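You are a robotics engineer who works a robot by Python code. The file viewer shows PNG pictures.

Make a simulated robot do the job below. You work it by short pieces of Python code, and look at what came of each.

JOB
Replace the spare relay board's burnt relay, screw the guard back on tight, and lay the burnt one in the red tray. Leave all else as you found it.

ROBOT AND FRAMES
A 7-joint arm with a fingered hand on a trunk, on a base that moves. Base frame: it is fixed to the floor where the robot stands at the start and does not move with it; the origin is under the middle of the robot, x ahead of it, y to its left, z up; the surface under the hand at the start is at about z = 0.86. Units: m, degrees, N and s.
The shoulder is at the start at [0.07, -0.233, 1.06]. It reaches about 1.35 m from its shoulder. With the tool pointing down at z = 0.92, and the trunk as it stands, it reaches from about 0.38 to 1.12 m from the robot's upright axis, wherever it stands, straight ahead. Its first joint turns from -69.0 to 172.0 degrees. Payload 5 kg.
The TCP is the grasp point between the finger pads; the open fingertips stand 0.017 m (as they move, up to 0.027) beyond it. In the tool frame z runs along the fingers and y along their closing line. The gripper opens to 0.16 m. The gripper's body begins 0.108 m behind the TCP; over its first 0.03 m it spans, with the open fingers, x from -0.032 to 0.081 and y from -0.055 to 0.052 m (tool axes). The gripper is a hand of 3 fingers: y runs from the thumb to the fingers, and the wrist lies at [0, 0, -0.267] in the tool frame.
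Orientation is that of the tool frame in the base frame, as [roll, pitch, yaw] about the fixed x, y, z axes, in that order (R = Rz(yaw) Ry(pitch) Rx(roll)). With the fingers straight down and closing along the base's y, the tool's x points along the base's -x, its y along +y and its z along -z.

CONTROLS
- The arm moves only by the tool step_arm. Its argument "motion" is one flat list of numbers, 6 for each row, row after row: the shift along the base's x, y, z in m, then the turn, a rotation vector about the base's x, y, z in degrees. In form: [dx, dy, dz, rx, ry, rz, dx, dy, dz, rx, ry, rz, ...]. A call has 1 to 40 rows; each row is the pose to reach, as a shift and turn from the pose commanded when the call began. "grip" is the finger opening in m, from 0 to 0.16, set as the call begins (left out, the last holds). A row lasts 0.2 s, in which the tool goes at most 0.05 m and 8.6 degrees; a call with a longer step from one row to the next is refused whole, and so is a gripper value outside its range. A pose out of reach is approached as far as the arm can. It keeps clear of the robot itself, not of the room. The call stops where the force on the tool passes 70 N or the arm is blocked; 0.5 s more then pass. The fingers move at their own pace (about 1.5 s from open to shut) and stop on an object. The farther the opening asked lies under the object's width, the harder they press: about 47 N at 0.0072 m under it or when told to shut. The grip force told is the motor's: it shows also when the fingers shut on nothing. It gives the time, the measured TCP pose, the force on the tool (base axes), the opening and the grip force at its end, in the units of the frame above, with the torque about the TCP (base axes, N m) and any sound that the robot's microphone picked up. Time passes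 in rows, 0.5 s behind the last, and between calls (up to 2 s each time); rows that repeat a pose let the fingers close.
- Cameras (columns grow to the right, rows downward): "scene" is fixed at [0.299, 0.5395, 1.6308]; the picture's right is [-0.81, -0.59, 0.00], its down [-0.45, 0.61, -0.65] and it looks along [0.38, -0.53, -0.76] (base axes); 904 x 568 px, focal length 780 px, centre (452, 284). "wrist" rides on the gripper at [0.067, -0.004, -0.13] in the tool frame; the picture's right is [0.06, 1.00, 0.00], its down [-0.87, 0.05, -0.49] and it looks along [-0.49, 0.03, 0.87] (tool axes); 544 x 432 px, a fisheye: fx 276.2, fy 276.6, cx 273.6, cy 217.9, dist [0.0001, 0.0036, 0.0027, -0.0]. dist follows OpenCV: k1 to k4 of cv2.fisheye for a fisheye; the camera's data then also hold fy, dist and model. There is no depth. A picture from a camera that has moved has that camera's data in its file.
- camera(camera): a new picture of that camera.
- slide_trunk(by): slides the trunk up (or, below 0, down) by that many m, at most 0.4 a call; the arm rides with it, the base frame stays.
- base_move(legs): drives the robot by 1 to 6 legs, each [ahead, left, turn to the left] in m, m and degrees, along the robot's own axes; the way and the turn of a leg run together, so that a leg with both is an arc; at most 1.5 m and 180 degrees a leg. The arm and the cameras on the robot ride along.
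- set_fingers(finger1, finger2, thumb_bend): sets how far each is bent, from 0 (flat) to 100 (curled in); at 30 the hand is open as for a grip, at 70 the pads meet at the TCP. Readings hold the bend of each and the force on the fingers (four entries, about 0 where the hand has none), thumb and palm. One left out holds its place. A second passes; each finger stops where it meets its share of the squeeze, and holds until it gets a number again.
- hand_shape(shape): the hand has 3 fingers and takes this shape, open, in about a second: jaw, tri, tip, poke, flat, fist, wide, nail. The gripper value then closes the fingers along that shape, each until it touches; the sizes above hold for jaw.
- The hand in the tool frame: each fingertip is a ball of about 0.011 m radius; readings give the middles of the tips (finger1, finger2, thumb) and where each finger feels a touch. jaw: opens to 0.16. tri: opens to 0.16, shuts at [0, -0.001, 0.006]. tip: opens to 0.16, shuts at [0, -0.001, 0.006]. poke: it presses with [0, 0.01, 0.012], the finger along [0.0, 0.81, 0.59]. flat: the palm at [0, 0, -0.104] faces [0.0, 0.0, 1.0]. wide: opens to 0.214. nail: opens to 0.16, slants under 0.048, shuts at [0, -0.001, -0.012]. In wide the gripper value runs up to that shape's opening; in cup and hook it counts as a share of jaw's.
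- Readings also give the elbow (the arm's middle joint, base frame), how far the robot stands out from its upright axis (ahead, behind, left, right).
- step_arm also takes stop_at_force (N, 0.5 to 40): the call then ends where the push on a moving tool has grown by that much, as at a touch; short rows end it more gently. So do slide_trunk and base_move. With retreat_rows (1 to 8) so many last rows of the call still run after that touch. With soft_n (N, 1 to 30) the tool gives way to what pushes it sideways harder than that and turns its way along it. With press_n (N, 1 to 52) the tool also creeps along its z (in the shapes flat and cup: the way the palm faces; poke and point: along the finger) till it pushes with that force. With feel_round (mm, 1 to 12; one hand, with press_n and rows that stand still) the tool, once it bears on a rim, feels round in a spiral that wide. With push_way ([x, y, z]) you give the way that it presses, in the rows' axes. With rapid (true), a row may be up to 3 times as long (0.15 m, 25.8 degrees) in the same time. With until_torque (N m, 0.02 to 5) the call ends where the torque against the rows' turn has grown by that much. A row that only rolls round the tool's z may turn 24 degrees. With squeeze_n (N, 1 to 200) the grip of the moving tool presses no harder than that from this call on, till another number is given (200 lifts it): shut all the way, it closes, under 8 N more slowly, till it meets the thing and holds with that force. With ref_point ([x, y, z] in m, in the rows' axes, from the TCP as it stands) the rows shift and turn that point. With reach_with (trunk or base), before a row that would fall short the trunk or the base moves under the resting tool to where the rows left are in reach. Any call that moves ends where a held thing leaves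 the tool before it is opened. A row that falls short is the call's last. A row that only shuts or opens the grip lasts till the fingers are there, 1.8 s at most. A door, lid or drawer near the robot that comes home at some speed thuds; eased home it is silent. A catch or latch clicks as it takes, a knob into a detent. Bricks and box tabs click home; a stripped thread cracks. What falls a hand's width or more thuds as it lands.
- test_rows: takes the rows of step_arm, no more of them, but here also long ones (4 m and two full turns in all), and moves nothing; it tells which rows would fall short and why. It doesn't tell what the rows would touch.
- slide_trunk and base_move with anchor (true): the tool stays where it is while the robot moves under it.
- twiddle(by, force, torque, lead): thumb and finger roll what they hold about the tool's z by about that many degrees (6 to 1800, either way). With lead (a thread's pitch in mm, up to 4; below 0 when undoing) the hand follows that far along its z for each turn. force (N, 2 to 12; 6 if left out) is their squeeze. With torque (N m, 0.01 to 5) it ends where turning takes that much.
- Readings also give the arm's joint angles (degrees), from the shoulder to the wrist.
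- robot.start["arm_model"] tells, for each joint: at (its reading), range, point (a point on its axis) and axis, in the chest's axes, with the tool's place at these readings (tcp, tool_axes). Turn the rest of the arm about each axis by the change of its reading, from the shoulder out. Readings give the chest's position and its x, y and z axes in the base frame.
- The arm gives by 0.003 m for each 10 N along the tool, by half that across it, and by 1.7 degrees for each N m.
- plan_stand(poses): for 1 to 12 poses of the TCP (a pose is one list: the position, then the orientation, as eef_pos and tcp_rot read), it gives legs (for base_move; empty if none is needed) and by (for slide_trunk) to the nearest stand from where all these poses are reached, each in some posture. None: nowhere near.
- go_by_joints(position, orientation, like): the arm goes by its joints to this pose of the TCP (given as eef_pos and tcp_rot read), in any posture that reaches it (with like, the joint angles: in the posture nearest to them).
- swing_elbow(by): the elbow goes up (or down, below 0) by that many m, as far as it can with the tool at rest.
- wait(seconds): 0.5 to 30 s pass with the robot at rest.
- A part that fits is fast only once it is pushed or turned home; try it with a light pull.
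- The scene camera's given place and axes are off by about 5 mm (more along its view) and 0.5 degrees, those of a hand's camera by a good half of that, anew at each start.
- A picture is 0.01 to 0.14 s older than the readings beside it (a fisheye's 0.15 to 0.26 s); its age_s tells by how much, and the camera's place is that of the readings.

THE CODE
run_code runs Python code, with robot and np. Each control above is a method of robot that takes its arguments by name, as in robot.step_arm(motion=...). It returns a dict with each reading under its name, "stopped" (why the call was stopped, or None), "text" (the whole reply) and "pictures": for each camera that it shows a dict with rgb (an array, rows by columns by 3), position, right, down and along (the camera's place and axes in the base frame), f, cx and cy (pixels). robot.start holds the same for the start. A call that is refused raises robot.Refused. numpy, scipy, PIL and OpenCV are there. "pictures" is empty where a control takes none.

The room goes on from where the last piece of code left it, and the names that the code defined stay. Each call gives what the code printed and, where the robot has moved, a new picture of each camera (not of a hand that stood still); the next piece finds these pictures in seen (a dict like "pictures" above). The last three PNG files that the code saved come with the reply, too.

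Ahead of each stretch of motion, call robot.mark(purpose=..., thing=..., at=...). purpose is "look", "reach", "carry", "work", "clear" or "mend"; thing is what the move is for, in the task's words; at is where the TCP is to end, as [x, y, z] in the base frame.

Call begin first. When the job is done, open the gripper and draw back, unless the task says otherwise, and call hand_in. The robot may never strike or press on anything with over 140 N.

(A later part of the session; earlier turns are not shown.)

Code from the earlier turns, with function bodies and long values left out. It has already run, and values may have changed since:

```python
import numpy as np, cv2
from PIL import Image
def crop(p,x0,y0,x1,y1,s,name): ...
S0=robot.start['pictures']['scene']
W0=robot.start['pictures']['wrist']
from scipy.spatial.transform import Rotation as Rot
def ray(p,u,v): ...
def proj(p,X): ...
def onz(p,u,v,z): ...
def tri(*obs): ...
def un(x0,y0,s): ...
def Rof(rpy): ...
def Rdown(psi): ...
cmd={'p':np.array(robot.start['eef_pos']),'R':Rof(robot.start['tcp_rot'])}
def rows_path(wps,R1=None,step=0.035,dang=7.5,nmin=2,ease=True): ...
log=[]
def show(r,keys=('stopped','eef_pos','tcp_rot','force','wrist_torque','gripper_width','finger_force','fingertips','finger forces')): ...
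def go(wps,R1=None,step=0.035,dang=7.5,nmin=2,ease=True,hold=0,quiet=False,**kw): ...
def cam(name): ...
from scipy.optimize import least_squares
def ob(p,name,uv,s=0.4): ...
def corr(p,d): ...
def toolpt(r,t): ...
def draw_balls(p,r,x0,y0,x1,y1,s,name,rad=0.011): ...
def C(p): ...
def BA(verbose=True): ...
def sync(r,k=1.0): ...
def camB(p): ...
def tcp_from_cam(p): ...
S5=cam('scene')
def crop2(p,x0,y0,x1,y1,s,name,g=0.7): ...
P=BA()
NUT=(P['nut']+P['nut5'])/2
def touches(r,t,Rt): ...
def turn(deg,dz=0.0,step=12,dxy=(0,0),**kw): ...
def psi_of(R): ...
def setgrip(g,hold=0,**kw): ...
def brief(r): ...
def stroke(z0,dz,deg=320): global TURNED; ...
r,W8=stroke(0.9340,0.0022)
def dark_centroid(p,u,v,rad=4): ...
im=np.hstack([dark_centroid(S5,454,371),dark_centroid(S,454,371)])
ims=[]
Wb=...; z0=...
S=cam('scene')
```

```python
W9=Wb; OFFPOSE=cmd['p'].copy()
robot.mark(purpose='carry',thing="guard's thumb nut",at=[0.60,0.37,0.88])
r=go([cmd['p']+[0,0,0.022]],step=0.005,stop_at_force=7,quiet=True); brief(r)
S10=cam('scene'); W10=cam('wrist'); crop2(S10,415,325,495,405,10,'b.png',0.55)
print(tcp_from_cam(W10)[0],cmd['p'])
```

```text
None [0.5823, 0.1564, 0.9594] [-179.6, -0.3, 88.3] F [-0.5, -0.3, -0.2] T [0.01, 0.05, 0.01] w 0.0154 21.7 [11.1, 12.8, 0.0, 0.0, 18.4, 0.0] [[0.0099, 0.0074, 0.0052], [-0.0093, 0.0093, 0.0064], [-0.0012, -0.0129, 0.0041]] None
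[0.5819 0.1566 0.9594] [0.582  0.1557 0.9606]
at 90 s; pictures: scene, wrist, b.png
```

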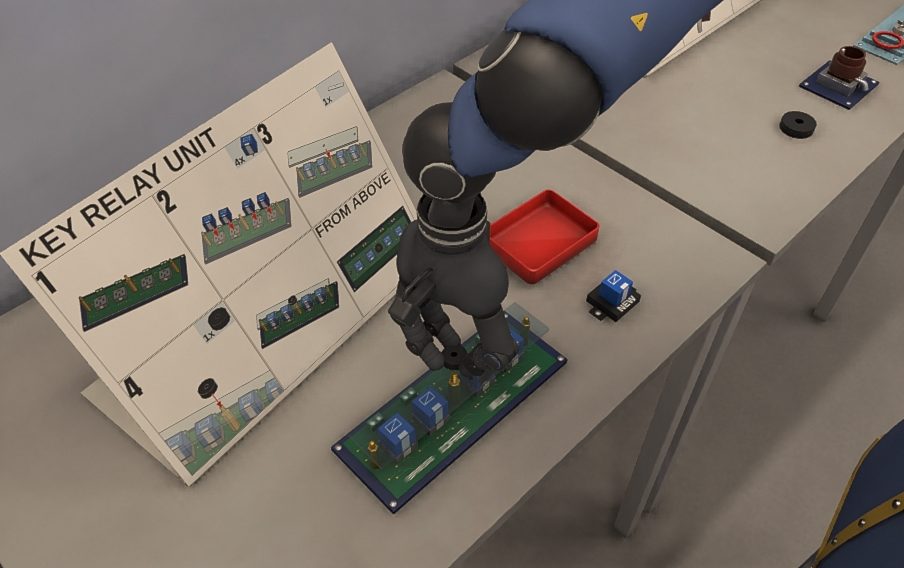

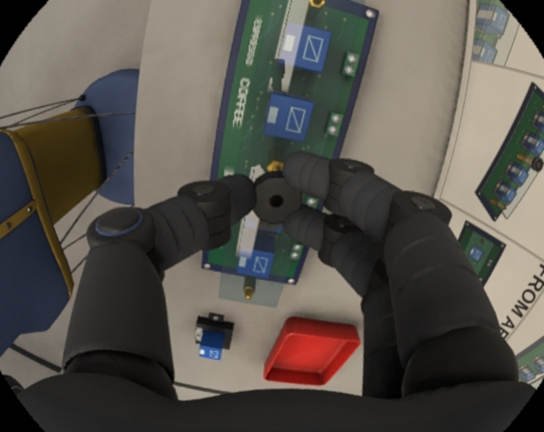

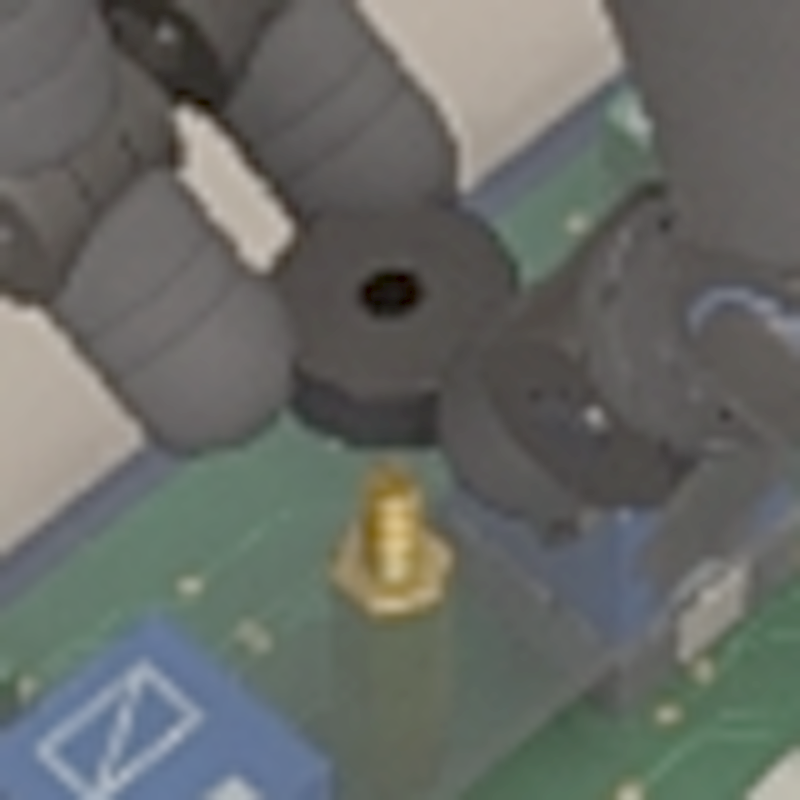

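```python
def rows_psi(wps,dpsi,step=0.035,dang=8.0,fix=True,frac=1.0):
    # path with a turn about the vertical by dpsi (may exceed 180), ending upright
    n0=int(np.ceil(1.25*abs(dpsi)/dang/frac))
    rows=rows_path(wps,None,step,nmin=max(2,n0)); n=len(rows)
    t_=np.clip(np.arange(1,n+1)/n/frac,0,1); s=.5*t_+.5*(3*t_**2-2*t_**3)
    psi0=psi_of(cmd['R']); tilt=(Rdown(psi0)*cmd['R'].inv()).as_rotvec(degrees=True) if fix else np.zeros(3)
    for i in range(n):
        Ri=Rot.from_euler('z',dpsi*s[i],degrees=True)*Rot.from_rotvec(tilt*s[i],degrees=True)
        rows[i,3:]=Ri.as_rotvec(degrees=True)
    return rows
def run(rows,hold=0,**kw):
    if hold: rows=np.vstack([rows]+[rows[-1]]*hold)
    r=robot.step_arm(motion=[float(x) for x in np.ravel(rows)],**kw); log.append(r)
    if r['stopped'] or kw.get('press_n') or kw.get('soft_n'):
        cmd['p']=np.array(r['eef_pos']); cmd['R']=Rof(r['tcp_rot'])
    else:
        cmd['p']=cmd['p']+rows[-1,:3]; cmd['R']=Rot.from_rotvec(rows[-1,3:],degrees=True)*cmd['R']
    return r
print(psi_of(cmd['R']),cmd['R'].as_euler('xyz',degrees=True))
cmd['R']=Rof([-179.75,-0.25,88.4])
rows=rows_psi([[0.585,0.19,0.985],[0.60,0.37,0.975],[0.60,0.37,0.89]],80-psi_of(cmd['R']),dang=8.4)
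print(len(rows),robot.test_rows(motion=[float(x) for x in rows.ravel()])['text'])
r=run(rows); brief(r); print(r['joint angles'])
r=go([[0.60,0.37,0.872]],step=0.002,ease=False,stop_at_force=3,quiet=True); brief(r)
W=cam('wrist'); t,Rt=tcp_from_cam(W); print(t)
```

```text
268.0 [180.   0.  88.]
29 would fall short: row 27, 28, 29 (row 27: the arm would meet the robot's body; short by 0.003 m and 164.0 degrees; another posture of the arm reaches the last pose; with reach_with the robot looks for a place from which the rows are in reach)
fingertips at the last pose, as now bent (base frame): [[0.585, 0.358, 0.884], [0.588, 0.388, 0.884], [0.621, 0.366, 0.886]]
None [0.5992, 0.3699, 0.8887] [-179.8, 0.1, -100.1] F [-0.3, 0.5, -0.8] T [0.0, 0.06, 0.01] w 0.0157 21.9 [11.3, 13.8, 0.0, 0.1, 18.9, 0.0] [[0.0098, 0.0076, 0.0061], [-0.0093, 0.0087, 0.0054], [-0.0007, -0.0128, 0.0045]] None
[123.6, -14.9, -104.2, 86.1, -68.4, 33.3, 23.6]
stopped in row 9: the force on the tool changed by as much as was asked; the commanded pose now lies on the row's line, as far along as the tool got [0.6, 0.3707, 0.8772] [-179.8, 0.2, -100.1] F [1.1, 0.5, 0.8] T [-0.01, -0.03, -0.02] w 0.0158 22.4 [11.4, 14.3, 0.1, 0.1, 19.7, 0.0] [[0.0097, 0.0073, 0.0054], [-0.0102, 0.0091, 0.0057], [-0.0002, -0.0137, 0.0056]] None
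[0.5995 0.3704 0.8769]
at 99 s; pictures: scene, wrist
```

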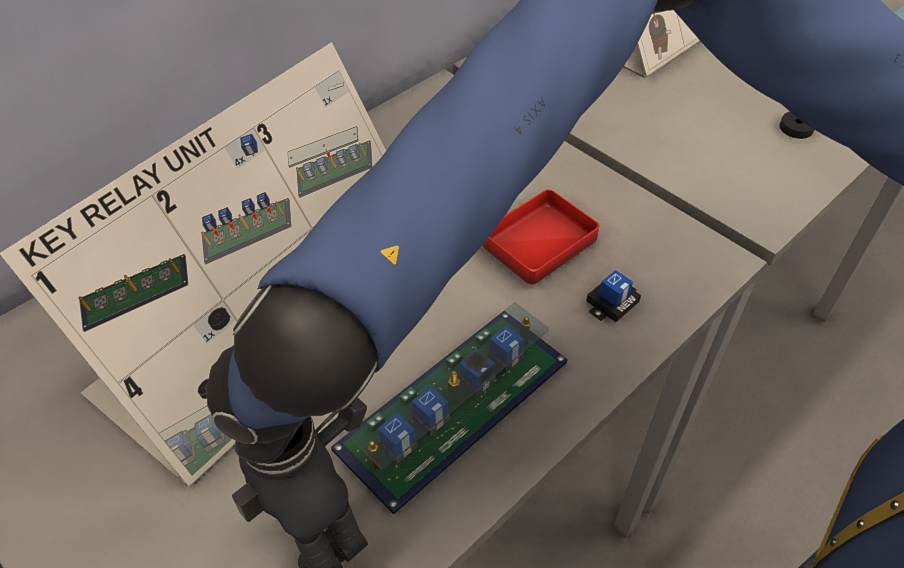

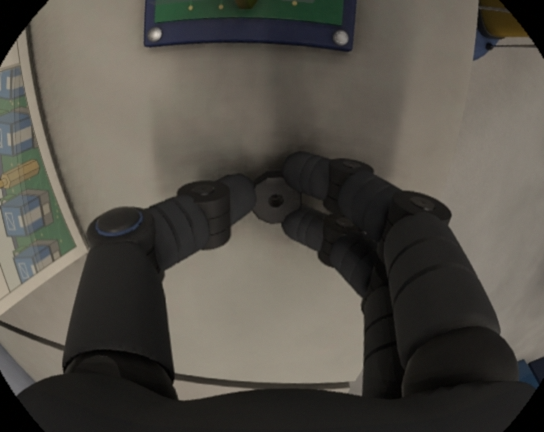

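```python
Wn0=W; NUTPARK=np.array([0.60,0.3703,0.877])
robot.mark(purpose='clear',thing="guard's thumb nut",at=[0.60,0.37,0.877])
cmd['p']=np.array([0.5998,0.3703,0.8771]); cmd['R']=Rof([-179.8,0.15,-100.1])
r=setgrip(0.040); brief(r)
Wn1=cam('wrist')
im=np.hstack([Wn0['rgb'][140:250,215:335],Wn1['rgb'][140:250,215:335]]); crop2(im,0,0,240,110,6,'a.png',0.55)
S11=cam('scene')
crop2(S0,470,175,660,335,7,'b.png',0.7)
```

```text
None [0.5998, 0.3704, 0.8785] [-179.8, 0.1, -100.1] F [0.23, 0.03, 1.52] T [0.0, 0.04, 0.01] w 0.0416 0.1 [1.1, 1.1, 0.1, 0.0, 0.7, 0.0] [[0.0172, 0.0284, 0.0194], [-0.0137, 0.0287, 0.0187], [-0.0001, -0.0391, 0.0188]] None
at 101 s; pictures: scene, wrist, a.png, b.png
```

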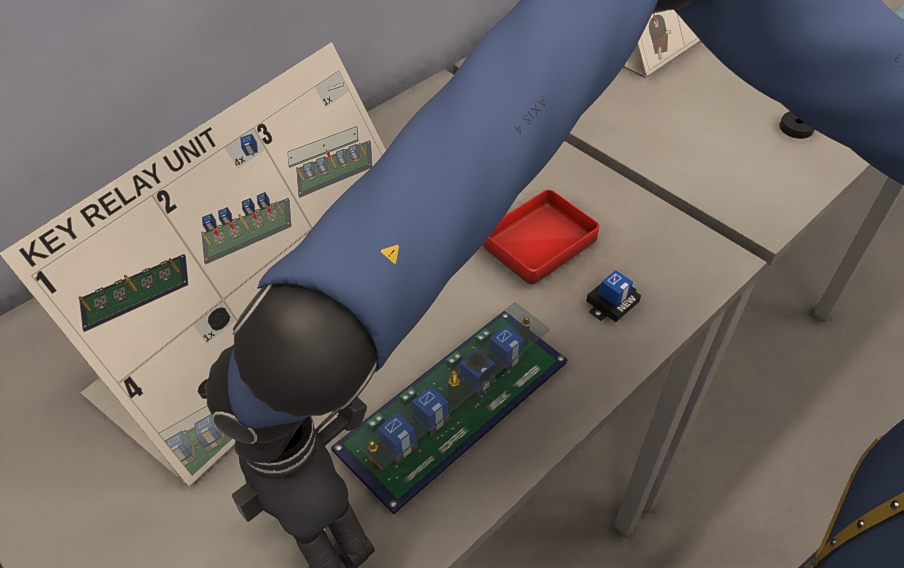

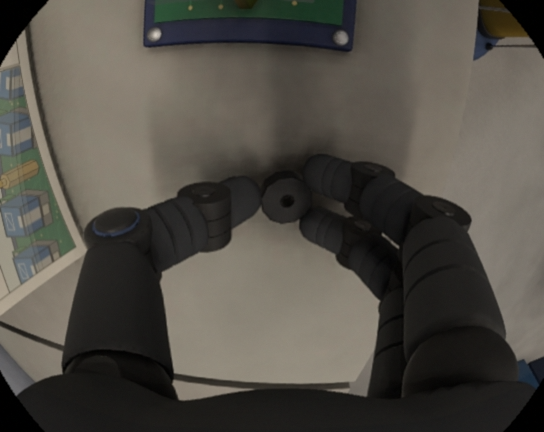

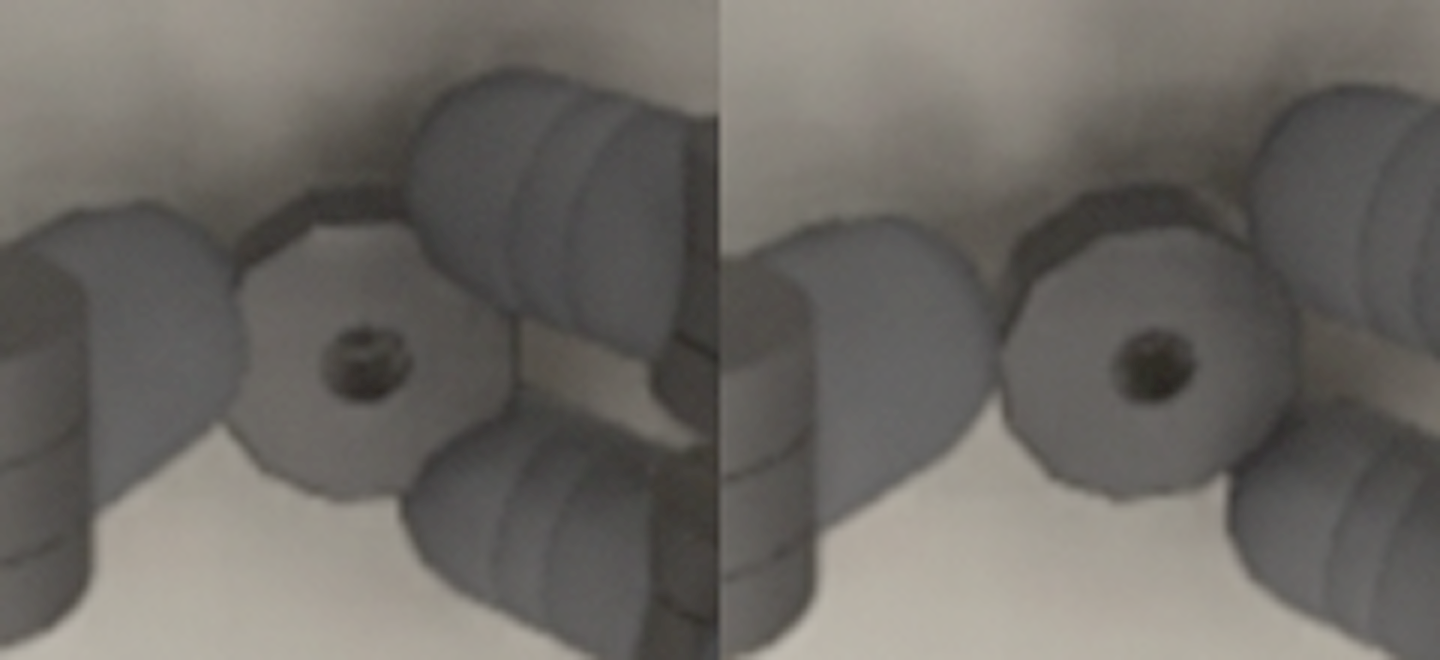

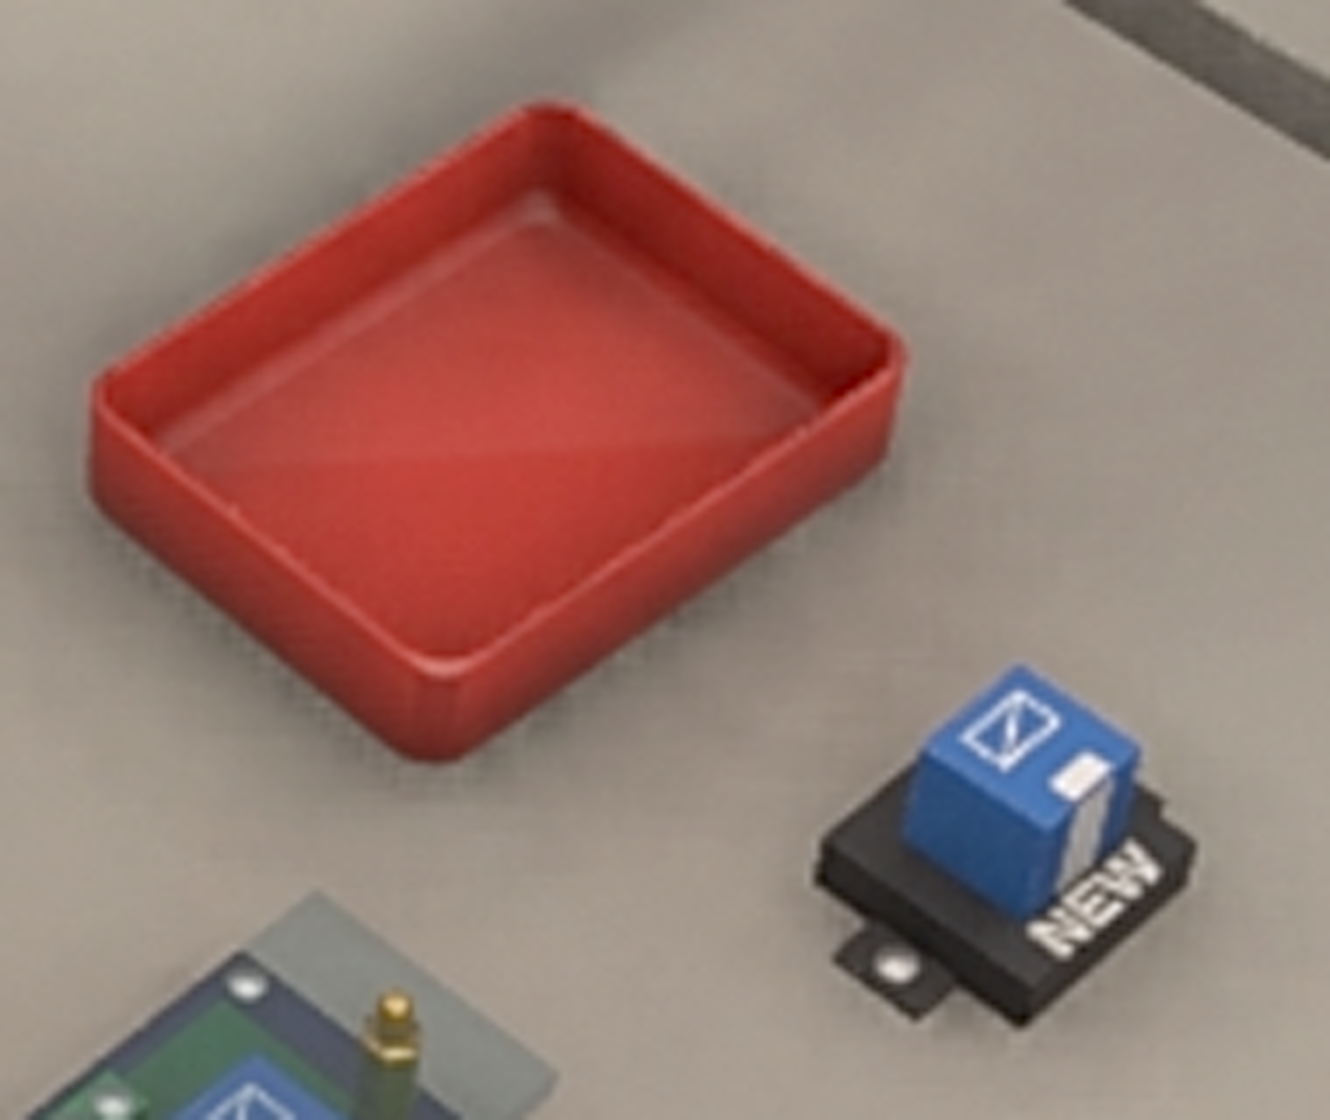

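```python
r=robot.wait(seconds=0.5); brief(r)
Wn1=cam('wrist')
crop2(Wn1,215,140,345,250,7,'a.png',0.55)
w0t=crop2(W0,295,50,455,200,7,'b.png'); w10t=crop2(W10,185,300,375,400,7,'c.png')
```

```text
None [0.5996, 0.3704, 0.8787] [-179.9, 0.1, -100.1] F [0.92, -0.29, 2.68] T [0.0, 0.12, 0.02] w 0.0401 0.1 [3.0, 0.0, 0.0, 0.1, 0.0, 0.0] [[0.016, 0.0306, 0.0188], None, None] None
at 101 s; pictures: scene, wrist, a.png, b.png, c.png
```

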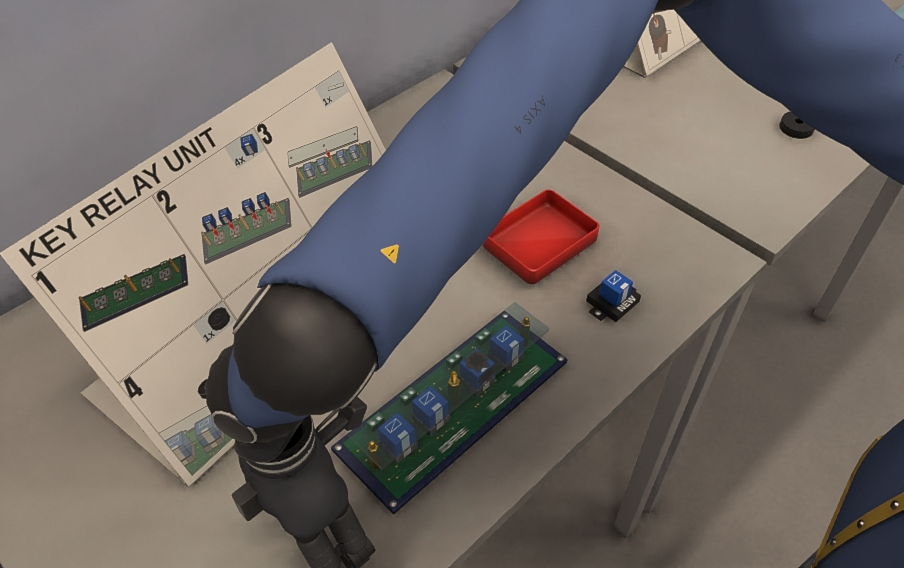

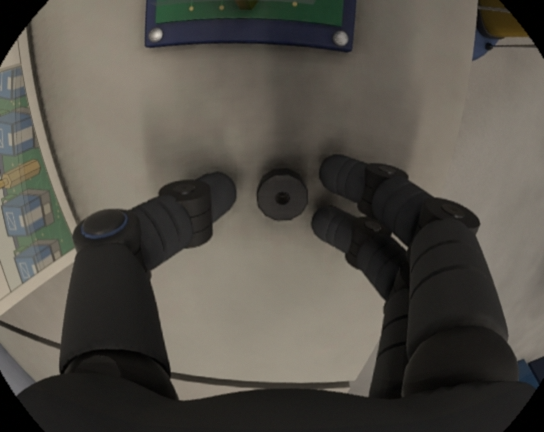

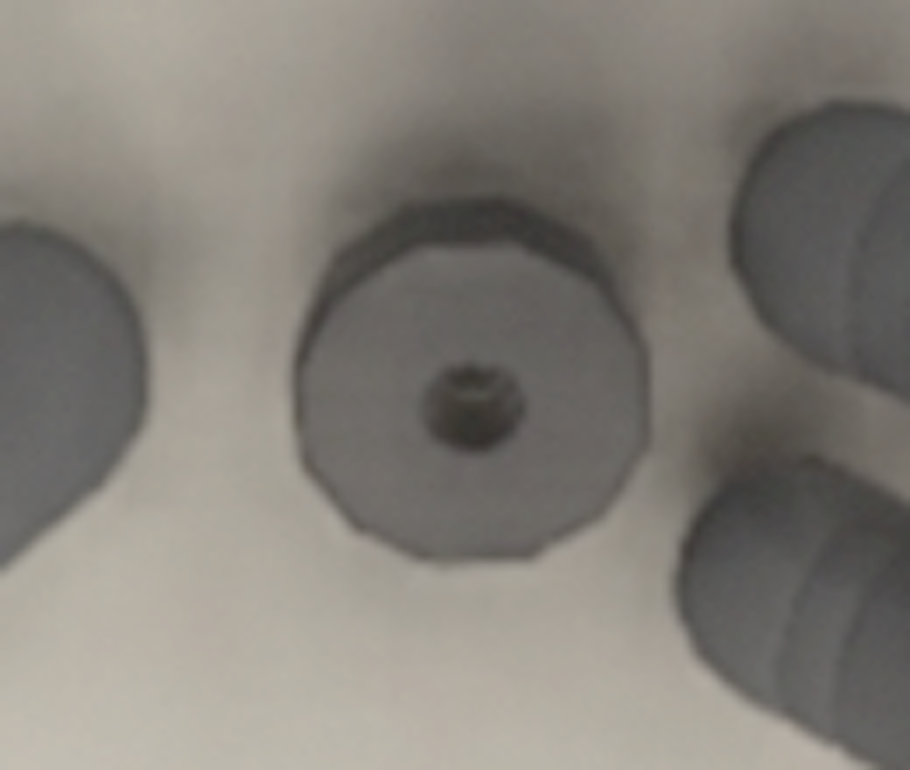

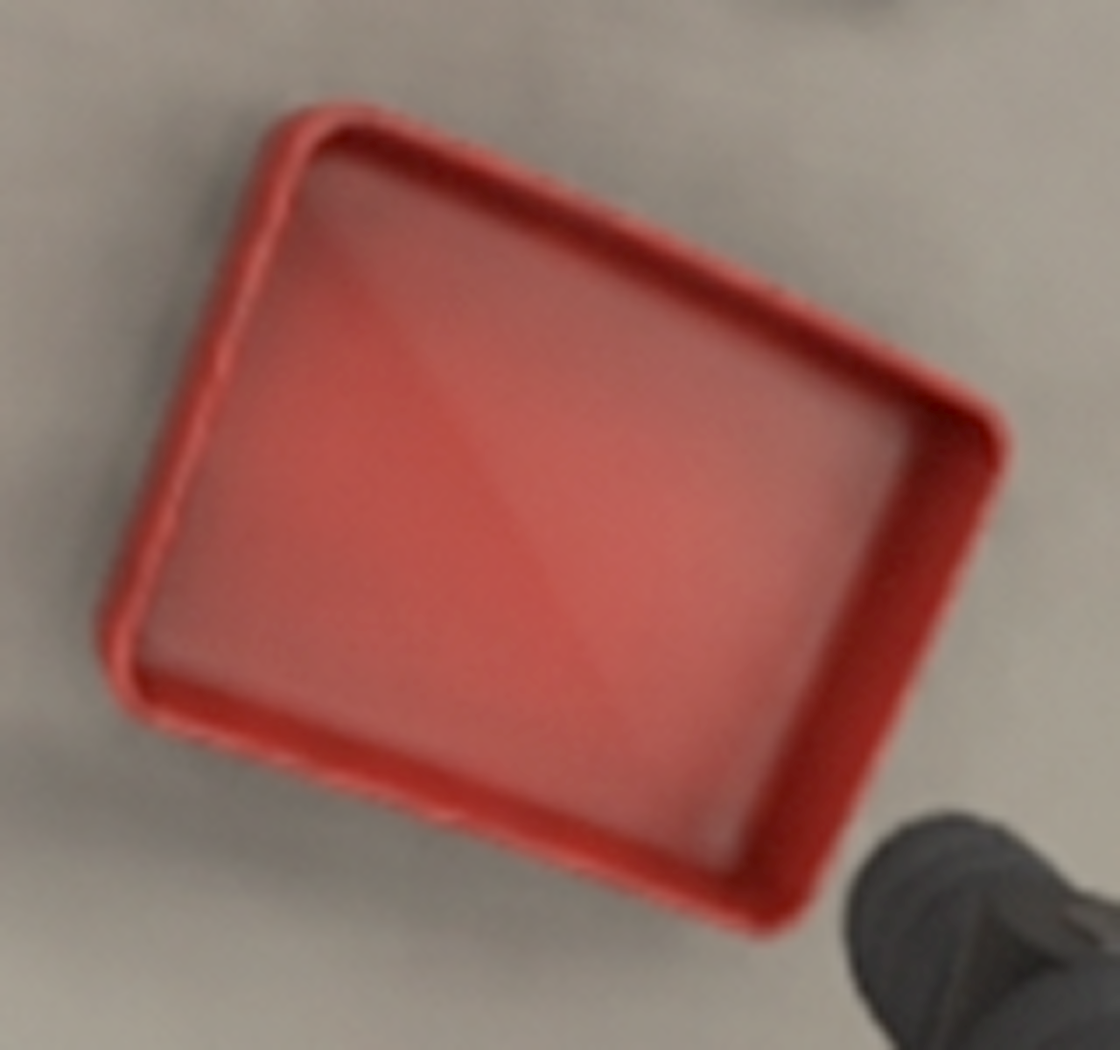

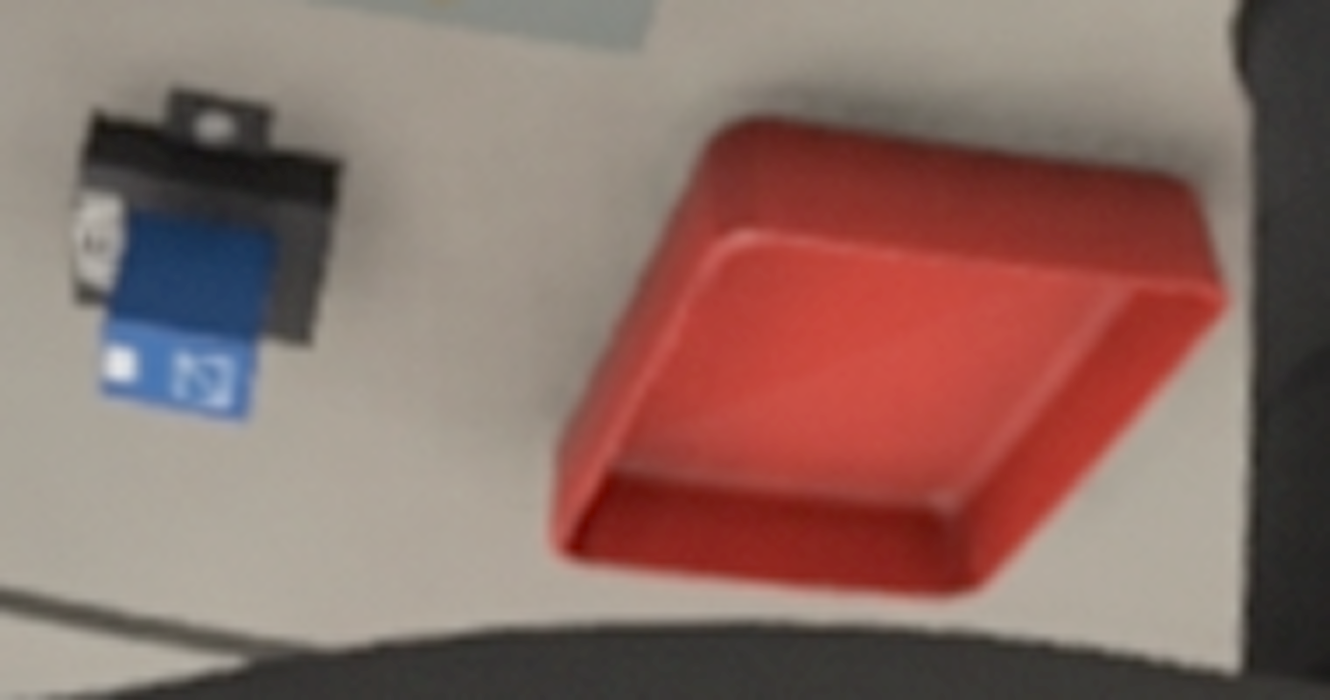

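```python
ts=un(470,175,7)
E={'far':[(S0,ts(150,352)),(S0,ts(500,122)),(W0,w0t(200,732)),(W0,w0t(700,915))],'near':[(S0,ts(860,388)),(S0,ts(500,642)),(W0,w0t(420,128)),(W0,w0t(950,392))],
'left':[(S0,ts(140,442)),(S0,ts(390,642)),(W0,w0t(985,500)),(W0,w0t(825,860))],'right':[(S0,ts(600,127)),(S0,ts(870,322)),(W0,w0t(285,190)),(W0,w0t(130,610))]}
def rt(x):
    cx,cy,z,an,hl,hw=x; u_=np.array([np.sin(an),np.cos(an),0]); v_=np.array([np.cos(an),-np.sin(an),0]); o=[]
    for k,L in E.items():
        for p,uv in L:
            d=onz(C(p),*uv,z)-[cx,cy,z]; o.append({'far':d@v_-hw,'near':d@v_+hw,'left':d@u_-hl,'right':d@u_+hl}[k]*1000)
    return o
s_=least_squares(rt,[0.636,-0.128,0.885,0.18,0.07,0.05]); TR=s_.x; print(TR,np.degrees(TR[3]),np.round(s_.fun,1))
ang=np.arctan2(*(P['pinL']-P['pinR'])[:2]); print('board angle',np.degrees(ang),(P['pinL']+P['pinR'])/2)
U=np.array([np.sin(ang),np.cos(ang),0]); V=np.array([np.cos(ang),-np.sin(ang),0])
PSI=90-np.degrees(ang); print(PSI)
robot.mark(purpose='reach',thing='guard',at=[float(NUT[0]),float(NUT[1]),0.919])
cmd['p']=np.array([0.5998,0.3703,0.8771])
r=go([[0.60,0.37,0.90]],step=0.02,quiet=True); brief(r)
r=go([[0.60,0.365,0.975],[0.585,0.17,0.975],[NUT[0],NUT[1],0.95]],Rdown(PSI),grip=0.072,hold=1,quiet=True); brief(r)
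W12=cam('wrist'); R12=r; print(tcp_from_cam(W12)[0],cmd['p'])
```

```text
[ 0.6368 -0.1192  0.8874  0.2346  0.0636  0.0488] 13.43960781314287 [-0.8  0.8 -0.3  0.4  1.   0.1 -1.2  0.1  0.1  0.  -0.2  0.1  0.1  0.5  0.1 -0.6]
board angle 10.355271116206469 [0.582  0.1557 0.9156]
79.64472888379353
None [0.6009, 0.3703, 0.9002] [-179.9, 0.1, -100.1] F [-0.4, -0.9, 0.2] T [0.02, 0.0, -0.01] w 0.04 0.1 [0.1, 0.0, 0.0, 0.0, 0.0, 0.0] None None
None [0.5825, 0.1543, 0.9517] [180.0, 0.0, -100.1] F [-0.4, -0.6, -0.3] T [-0.03, 0.04, -0.02] w 0.0709 0.1 [0.0, 0.1, 0.1, 0.0, 0.0, 0.0] None None
[0.5819 0.1556 0.951 ] [0.582  0.1557 0.95  ]
at 105 s; pictures: scene, wrist
```

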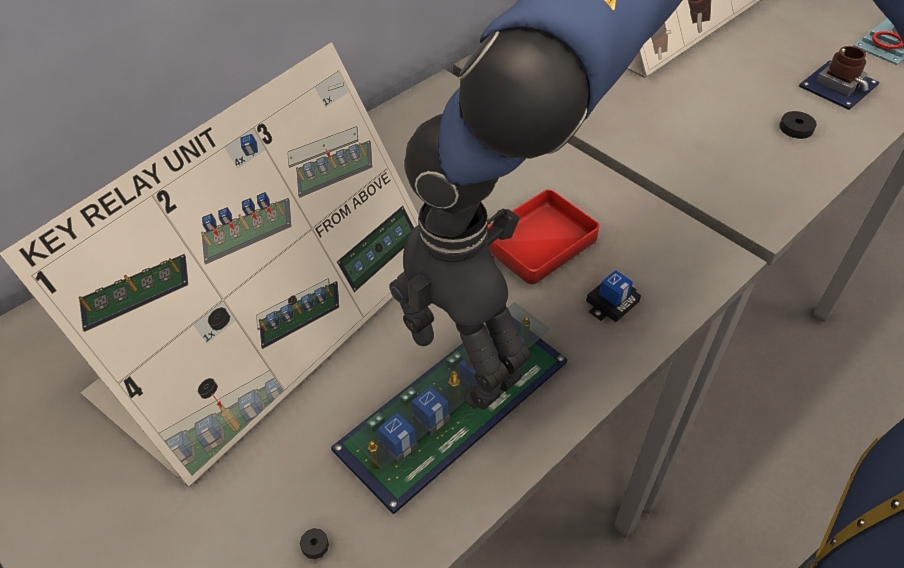

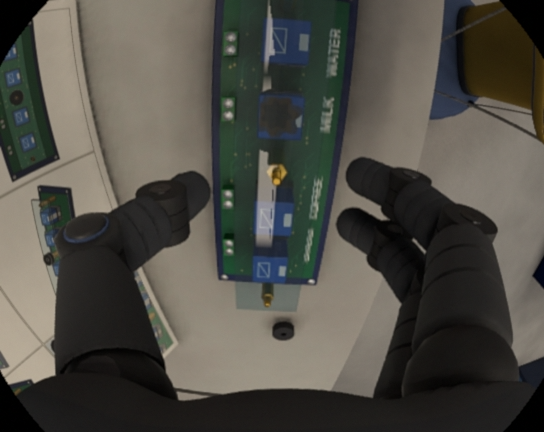

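```python
S12=cam('scene')
cmd['p']=(cmd['p']+tcp_from_cam(W12)[0]+np.array(R12['eef_pos']))/3
r=go([[NUT[0],NUT[1],0.917]],step=0.012,grip=0.064,stop_at_force=5,quiet=True); brief(r)
Wg0=cam('wrist'); print(tcp_from_cam(Wg0)[0])
robot.mark(purpose='work',thing='guard',at=[float(NUT[0]),float(NUT[1]),0.917])
r=setgrip(0.0,hold=3,squeeze_n=20); brief(r); print(r['fingertips'])
Wg1=cam('wrist'); print(tcp_from_cam(Wg1)[0],cmd['p'])
crop2(Wg1,170,120,390,350,5,'a.png')
```

```text
None [0.5811, 0.1568, 0.9165] [180.0, 0.0, -100.1] F [-0.6, 0.1, 0.2] T [-0.01, 0.02, -0.01] w 0.0624 0.0 [0.0, 0.0, 0.0, 0.0, 0.0, 0.1] None None
[0.5804 0.1563 0.9158]
None [0.5812, 0.1567, 0.9164] [180.0, 0.0, -100.1] F [-0.03, 0.04, 0.15] T [0.01, 0.01, -0.01] w 0.0491 20.0 [8.6, 9.8, 0.1, 0.0, 18.5, 0.0] [[0.0151, 0.0251, 0.0059], [-0.015, 0.0263, 0.0063], [0.0006, -0.028, 0.0039]] None
[[0.0146, 0.0342, 0.0062], [-0.0149, 0.0339, 0.0062], [-0.0002, -0.0364, 0.0043]]
[0.5805 0.1562 0.9157] [0.582  0.1557 0.917 ]
at 109 s; pictures: scene, wrist, a.png
```

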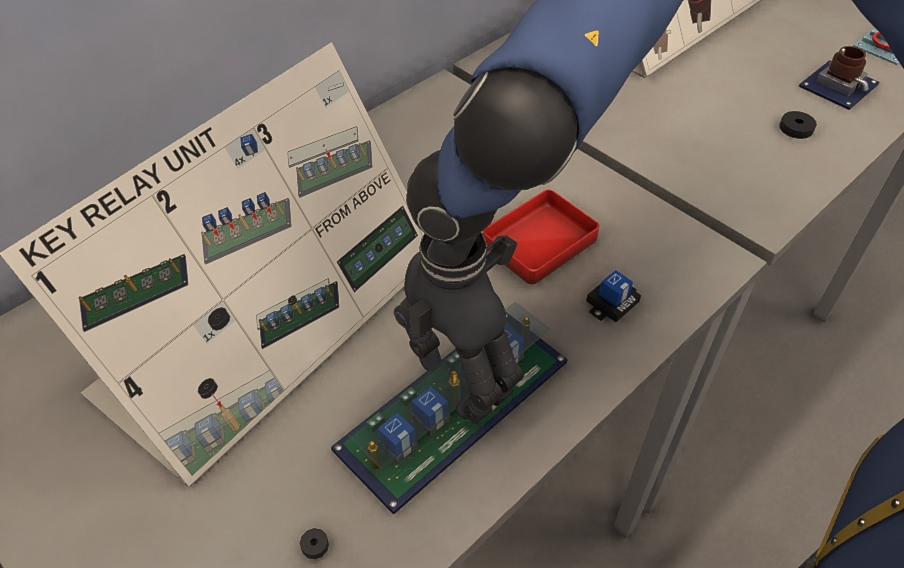

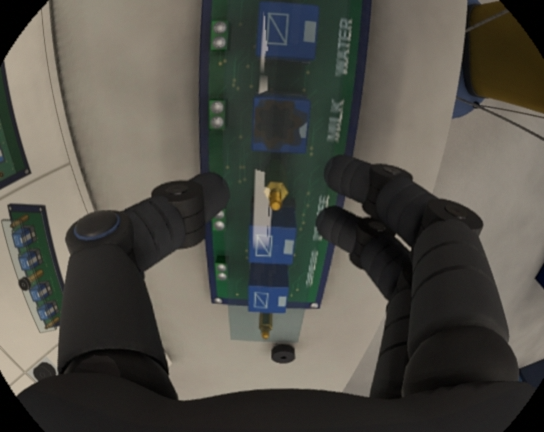

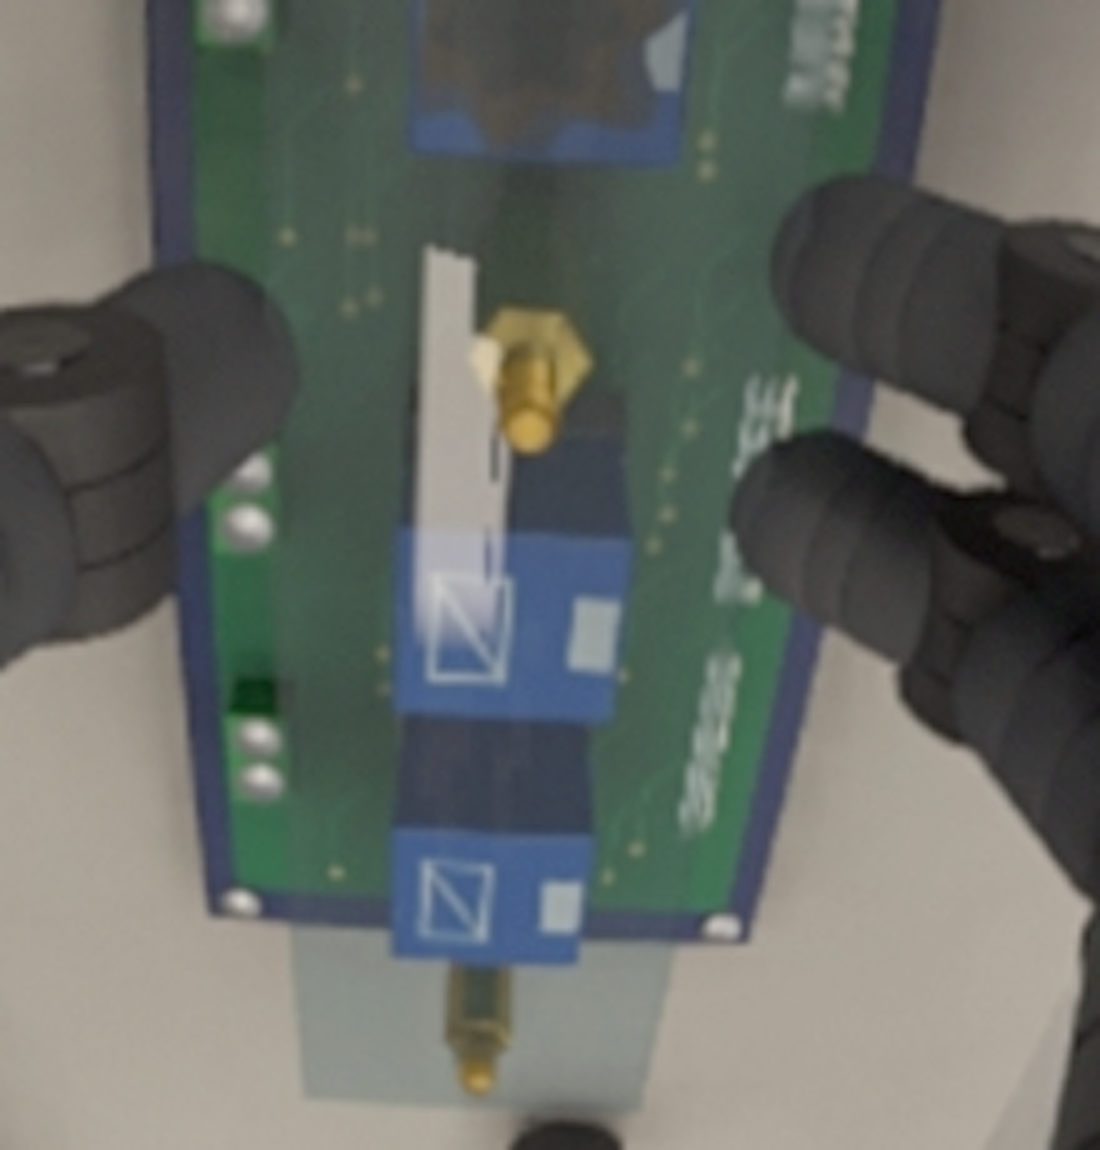

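```python
GPOSE=(cmd['p'].copy(),cmd['R']); Rg1=r; Sg1=cam('scene')
GPARK=np.array([TR[0],TR[1],0])+np.array([np.cos(TR[3]),-np.sin(TR[3]),0])*0.030; GPARK[2]=TR[2]+0.006
print(GPARK)
robot.mark(purpose='carry',thing='guard',at=[float(x) for x in GPARK])
r=go([cmd['p']+[0,0,0.026]],step=0.005,stop_at_force=8,hold=2,quiet=True); brief(r)
Wg2=cam('wrist'); Sg2=cam('scene'); print(tcp_from_cam(Wg2)[0],cmd['p'])
crop2(Wg2,170,120,390,350,5,'a.png'); crop2(Sg2,330,270,580,480,5,'b.png')
```

```text
[ 0.666  -0.1262  0.8934]
None [0.5816, 0.1555, 0.9431] [180.0, 0.0, -100.1] F [-0.32, -0.29, -1.07] T [0.0, 0.0, 0.0] w 0.0491 20.0 [8.8, 9.8, 0.0, 0.0, 18.7, 0.0] [[0.015, 0.0261, 0.0057], [-0.0153, 0.0254, 0.0059], [0.0, -0.0283, 0.0042]] None
[0.5816 0.157  0.941 ] [0.582  0.1557 0.943 ]
at 111 s; pictures: scene, wrist, a.png, b.png
```

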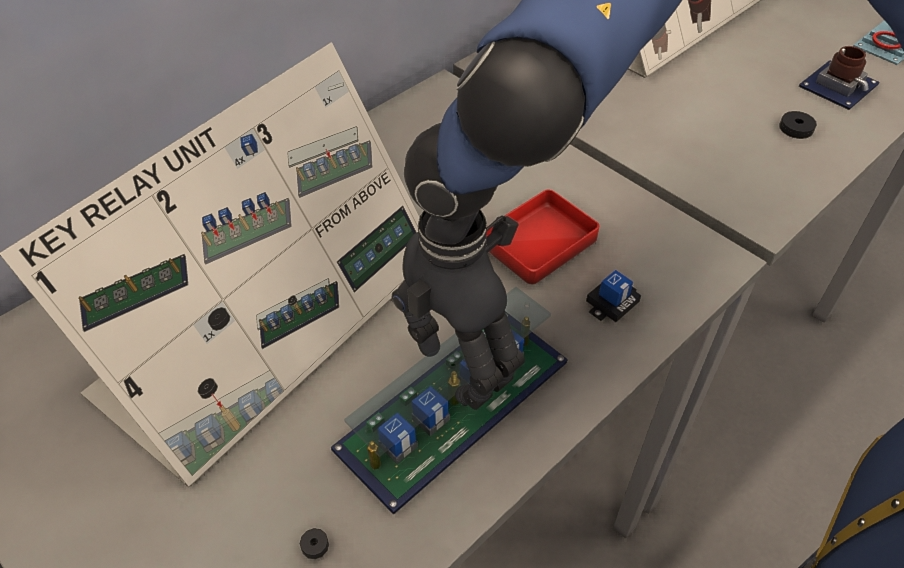

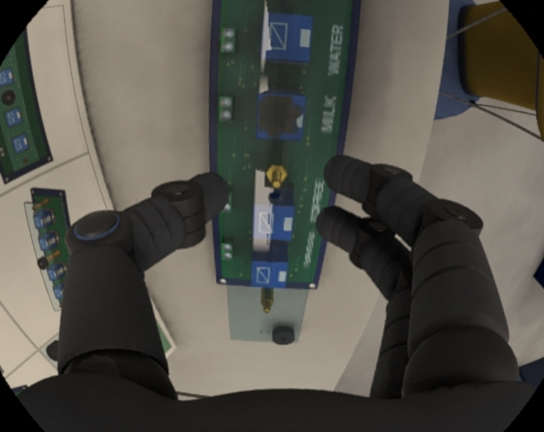

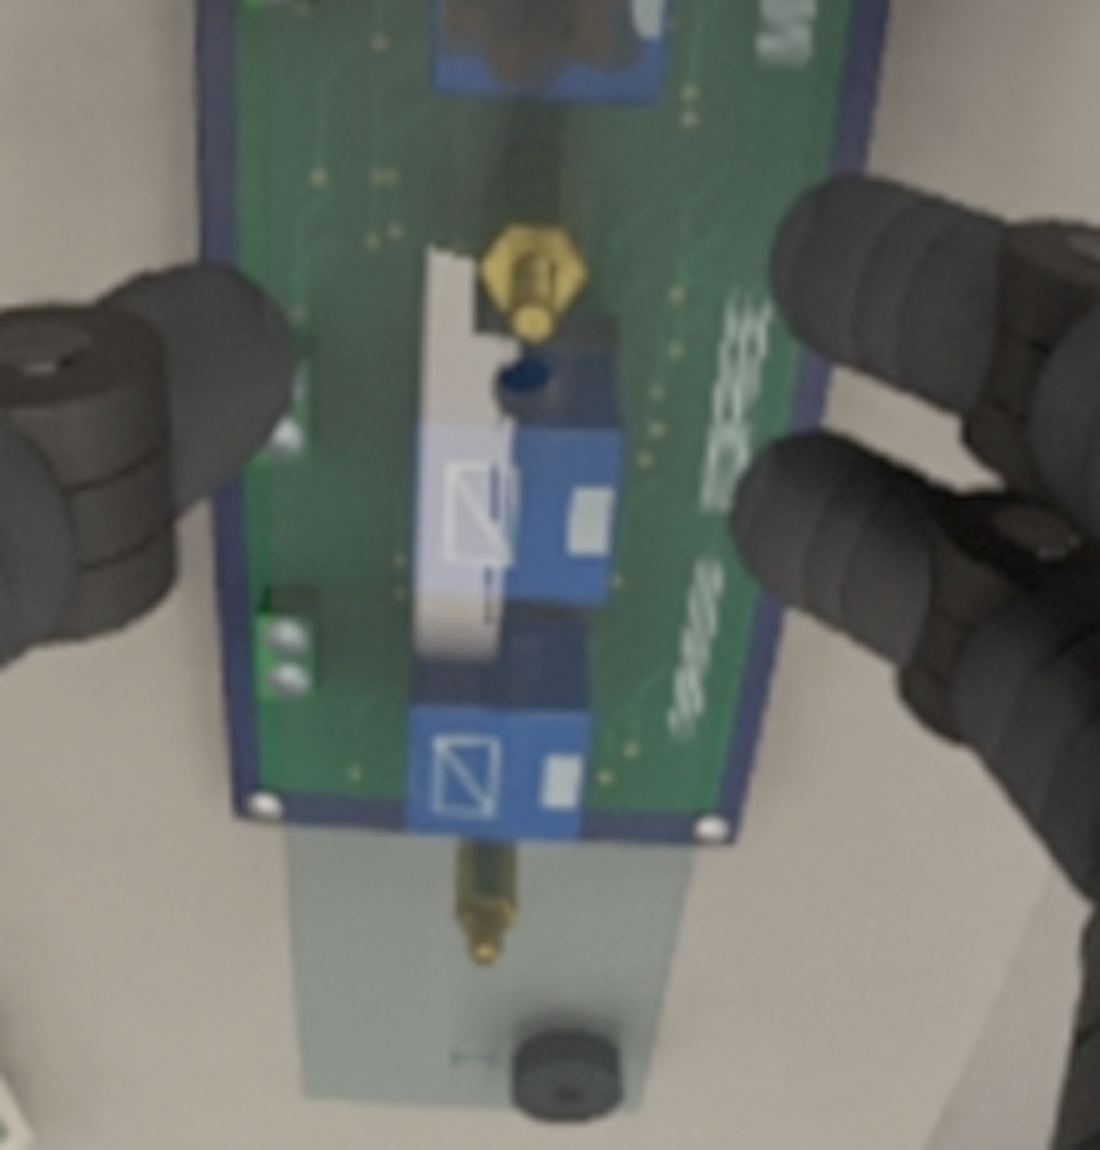

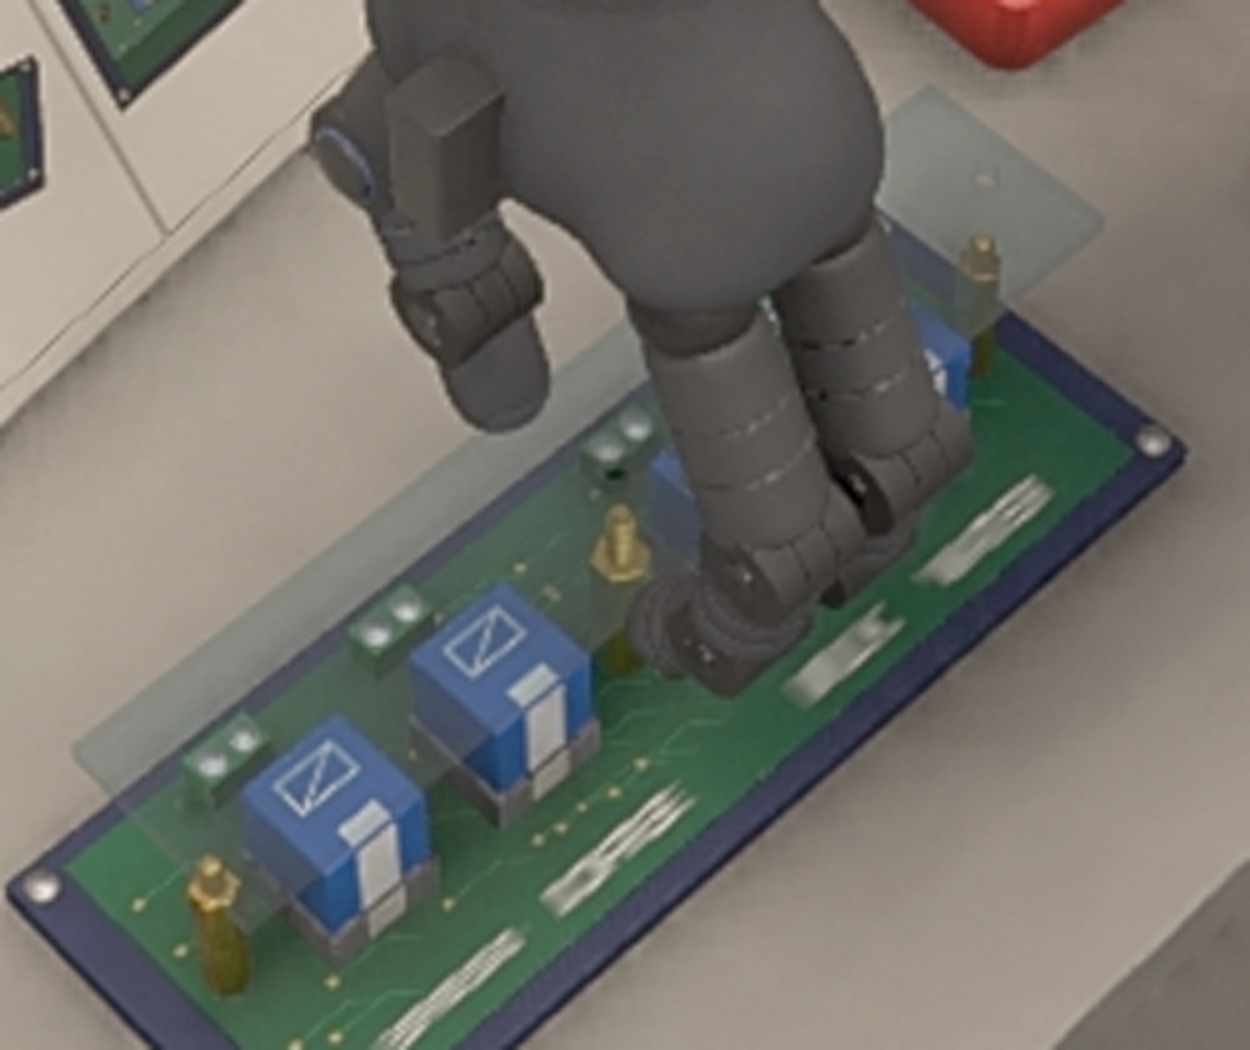

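```python
GPARK=GPARK-0.012*U
robot.mark(purpose='carry',thing='guard',at=[float(x) for x in GPARK])
rows=rows_path([[0.585,0.145,0.975],[GPARK[0],GPARK[1],0.975],[GPARK[0],GPARK[1],0.912]],None,step=0.03)
tt=robot.test_rows(motion=[float(x) for x in rows.ravel()])['text']; print(tt)
if tt.startswith('every'):
    r=run(rows); brief(r)
    Wg3=cam('wrist'); Sg3=cam('scene'); crop2(Sg3,430,130,660,340,5,'b.png')
```

```text
every row is in reach
fingertips at the last pose, as now bent (base frame): [[0.627, -0.146, 0.906], [0.633, -0.117, 0.906], [0.7, -0.144, 0.908]]
None [0.6633, -0.1375, 0.9115] [179.9, -0.1, -100.5] F [-0.5, -0.1, -0.7] T [0.02, 0.0, 0.01] w 0.0491 20.5 [8.7, 9.7, 0.1, 0.1, 18.4, 0.0] [[0.0152, 0.0258, 0.0057], [-0.015, 0.0259, 0.0057], [-0.0001, -0.0285, 0.004]] None
at 114 s; pictures: scene, wrist, b.png
```

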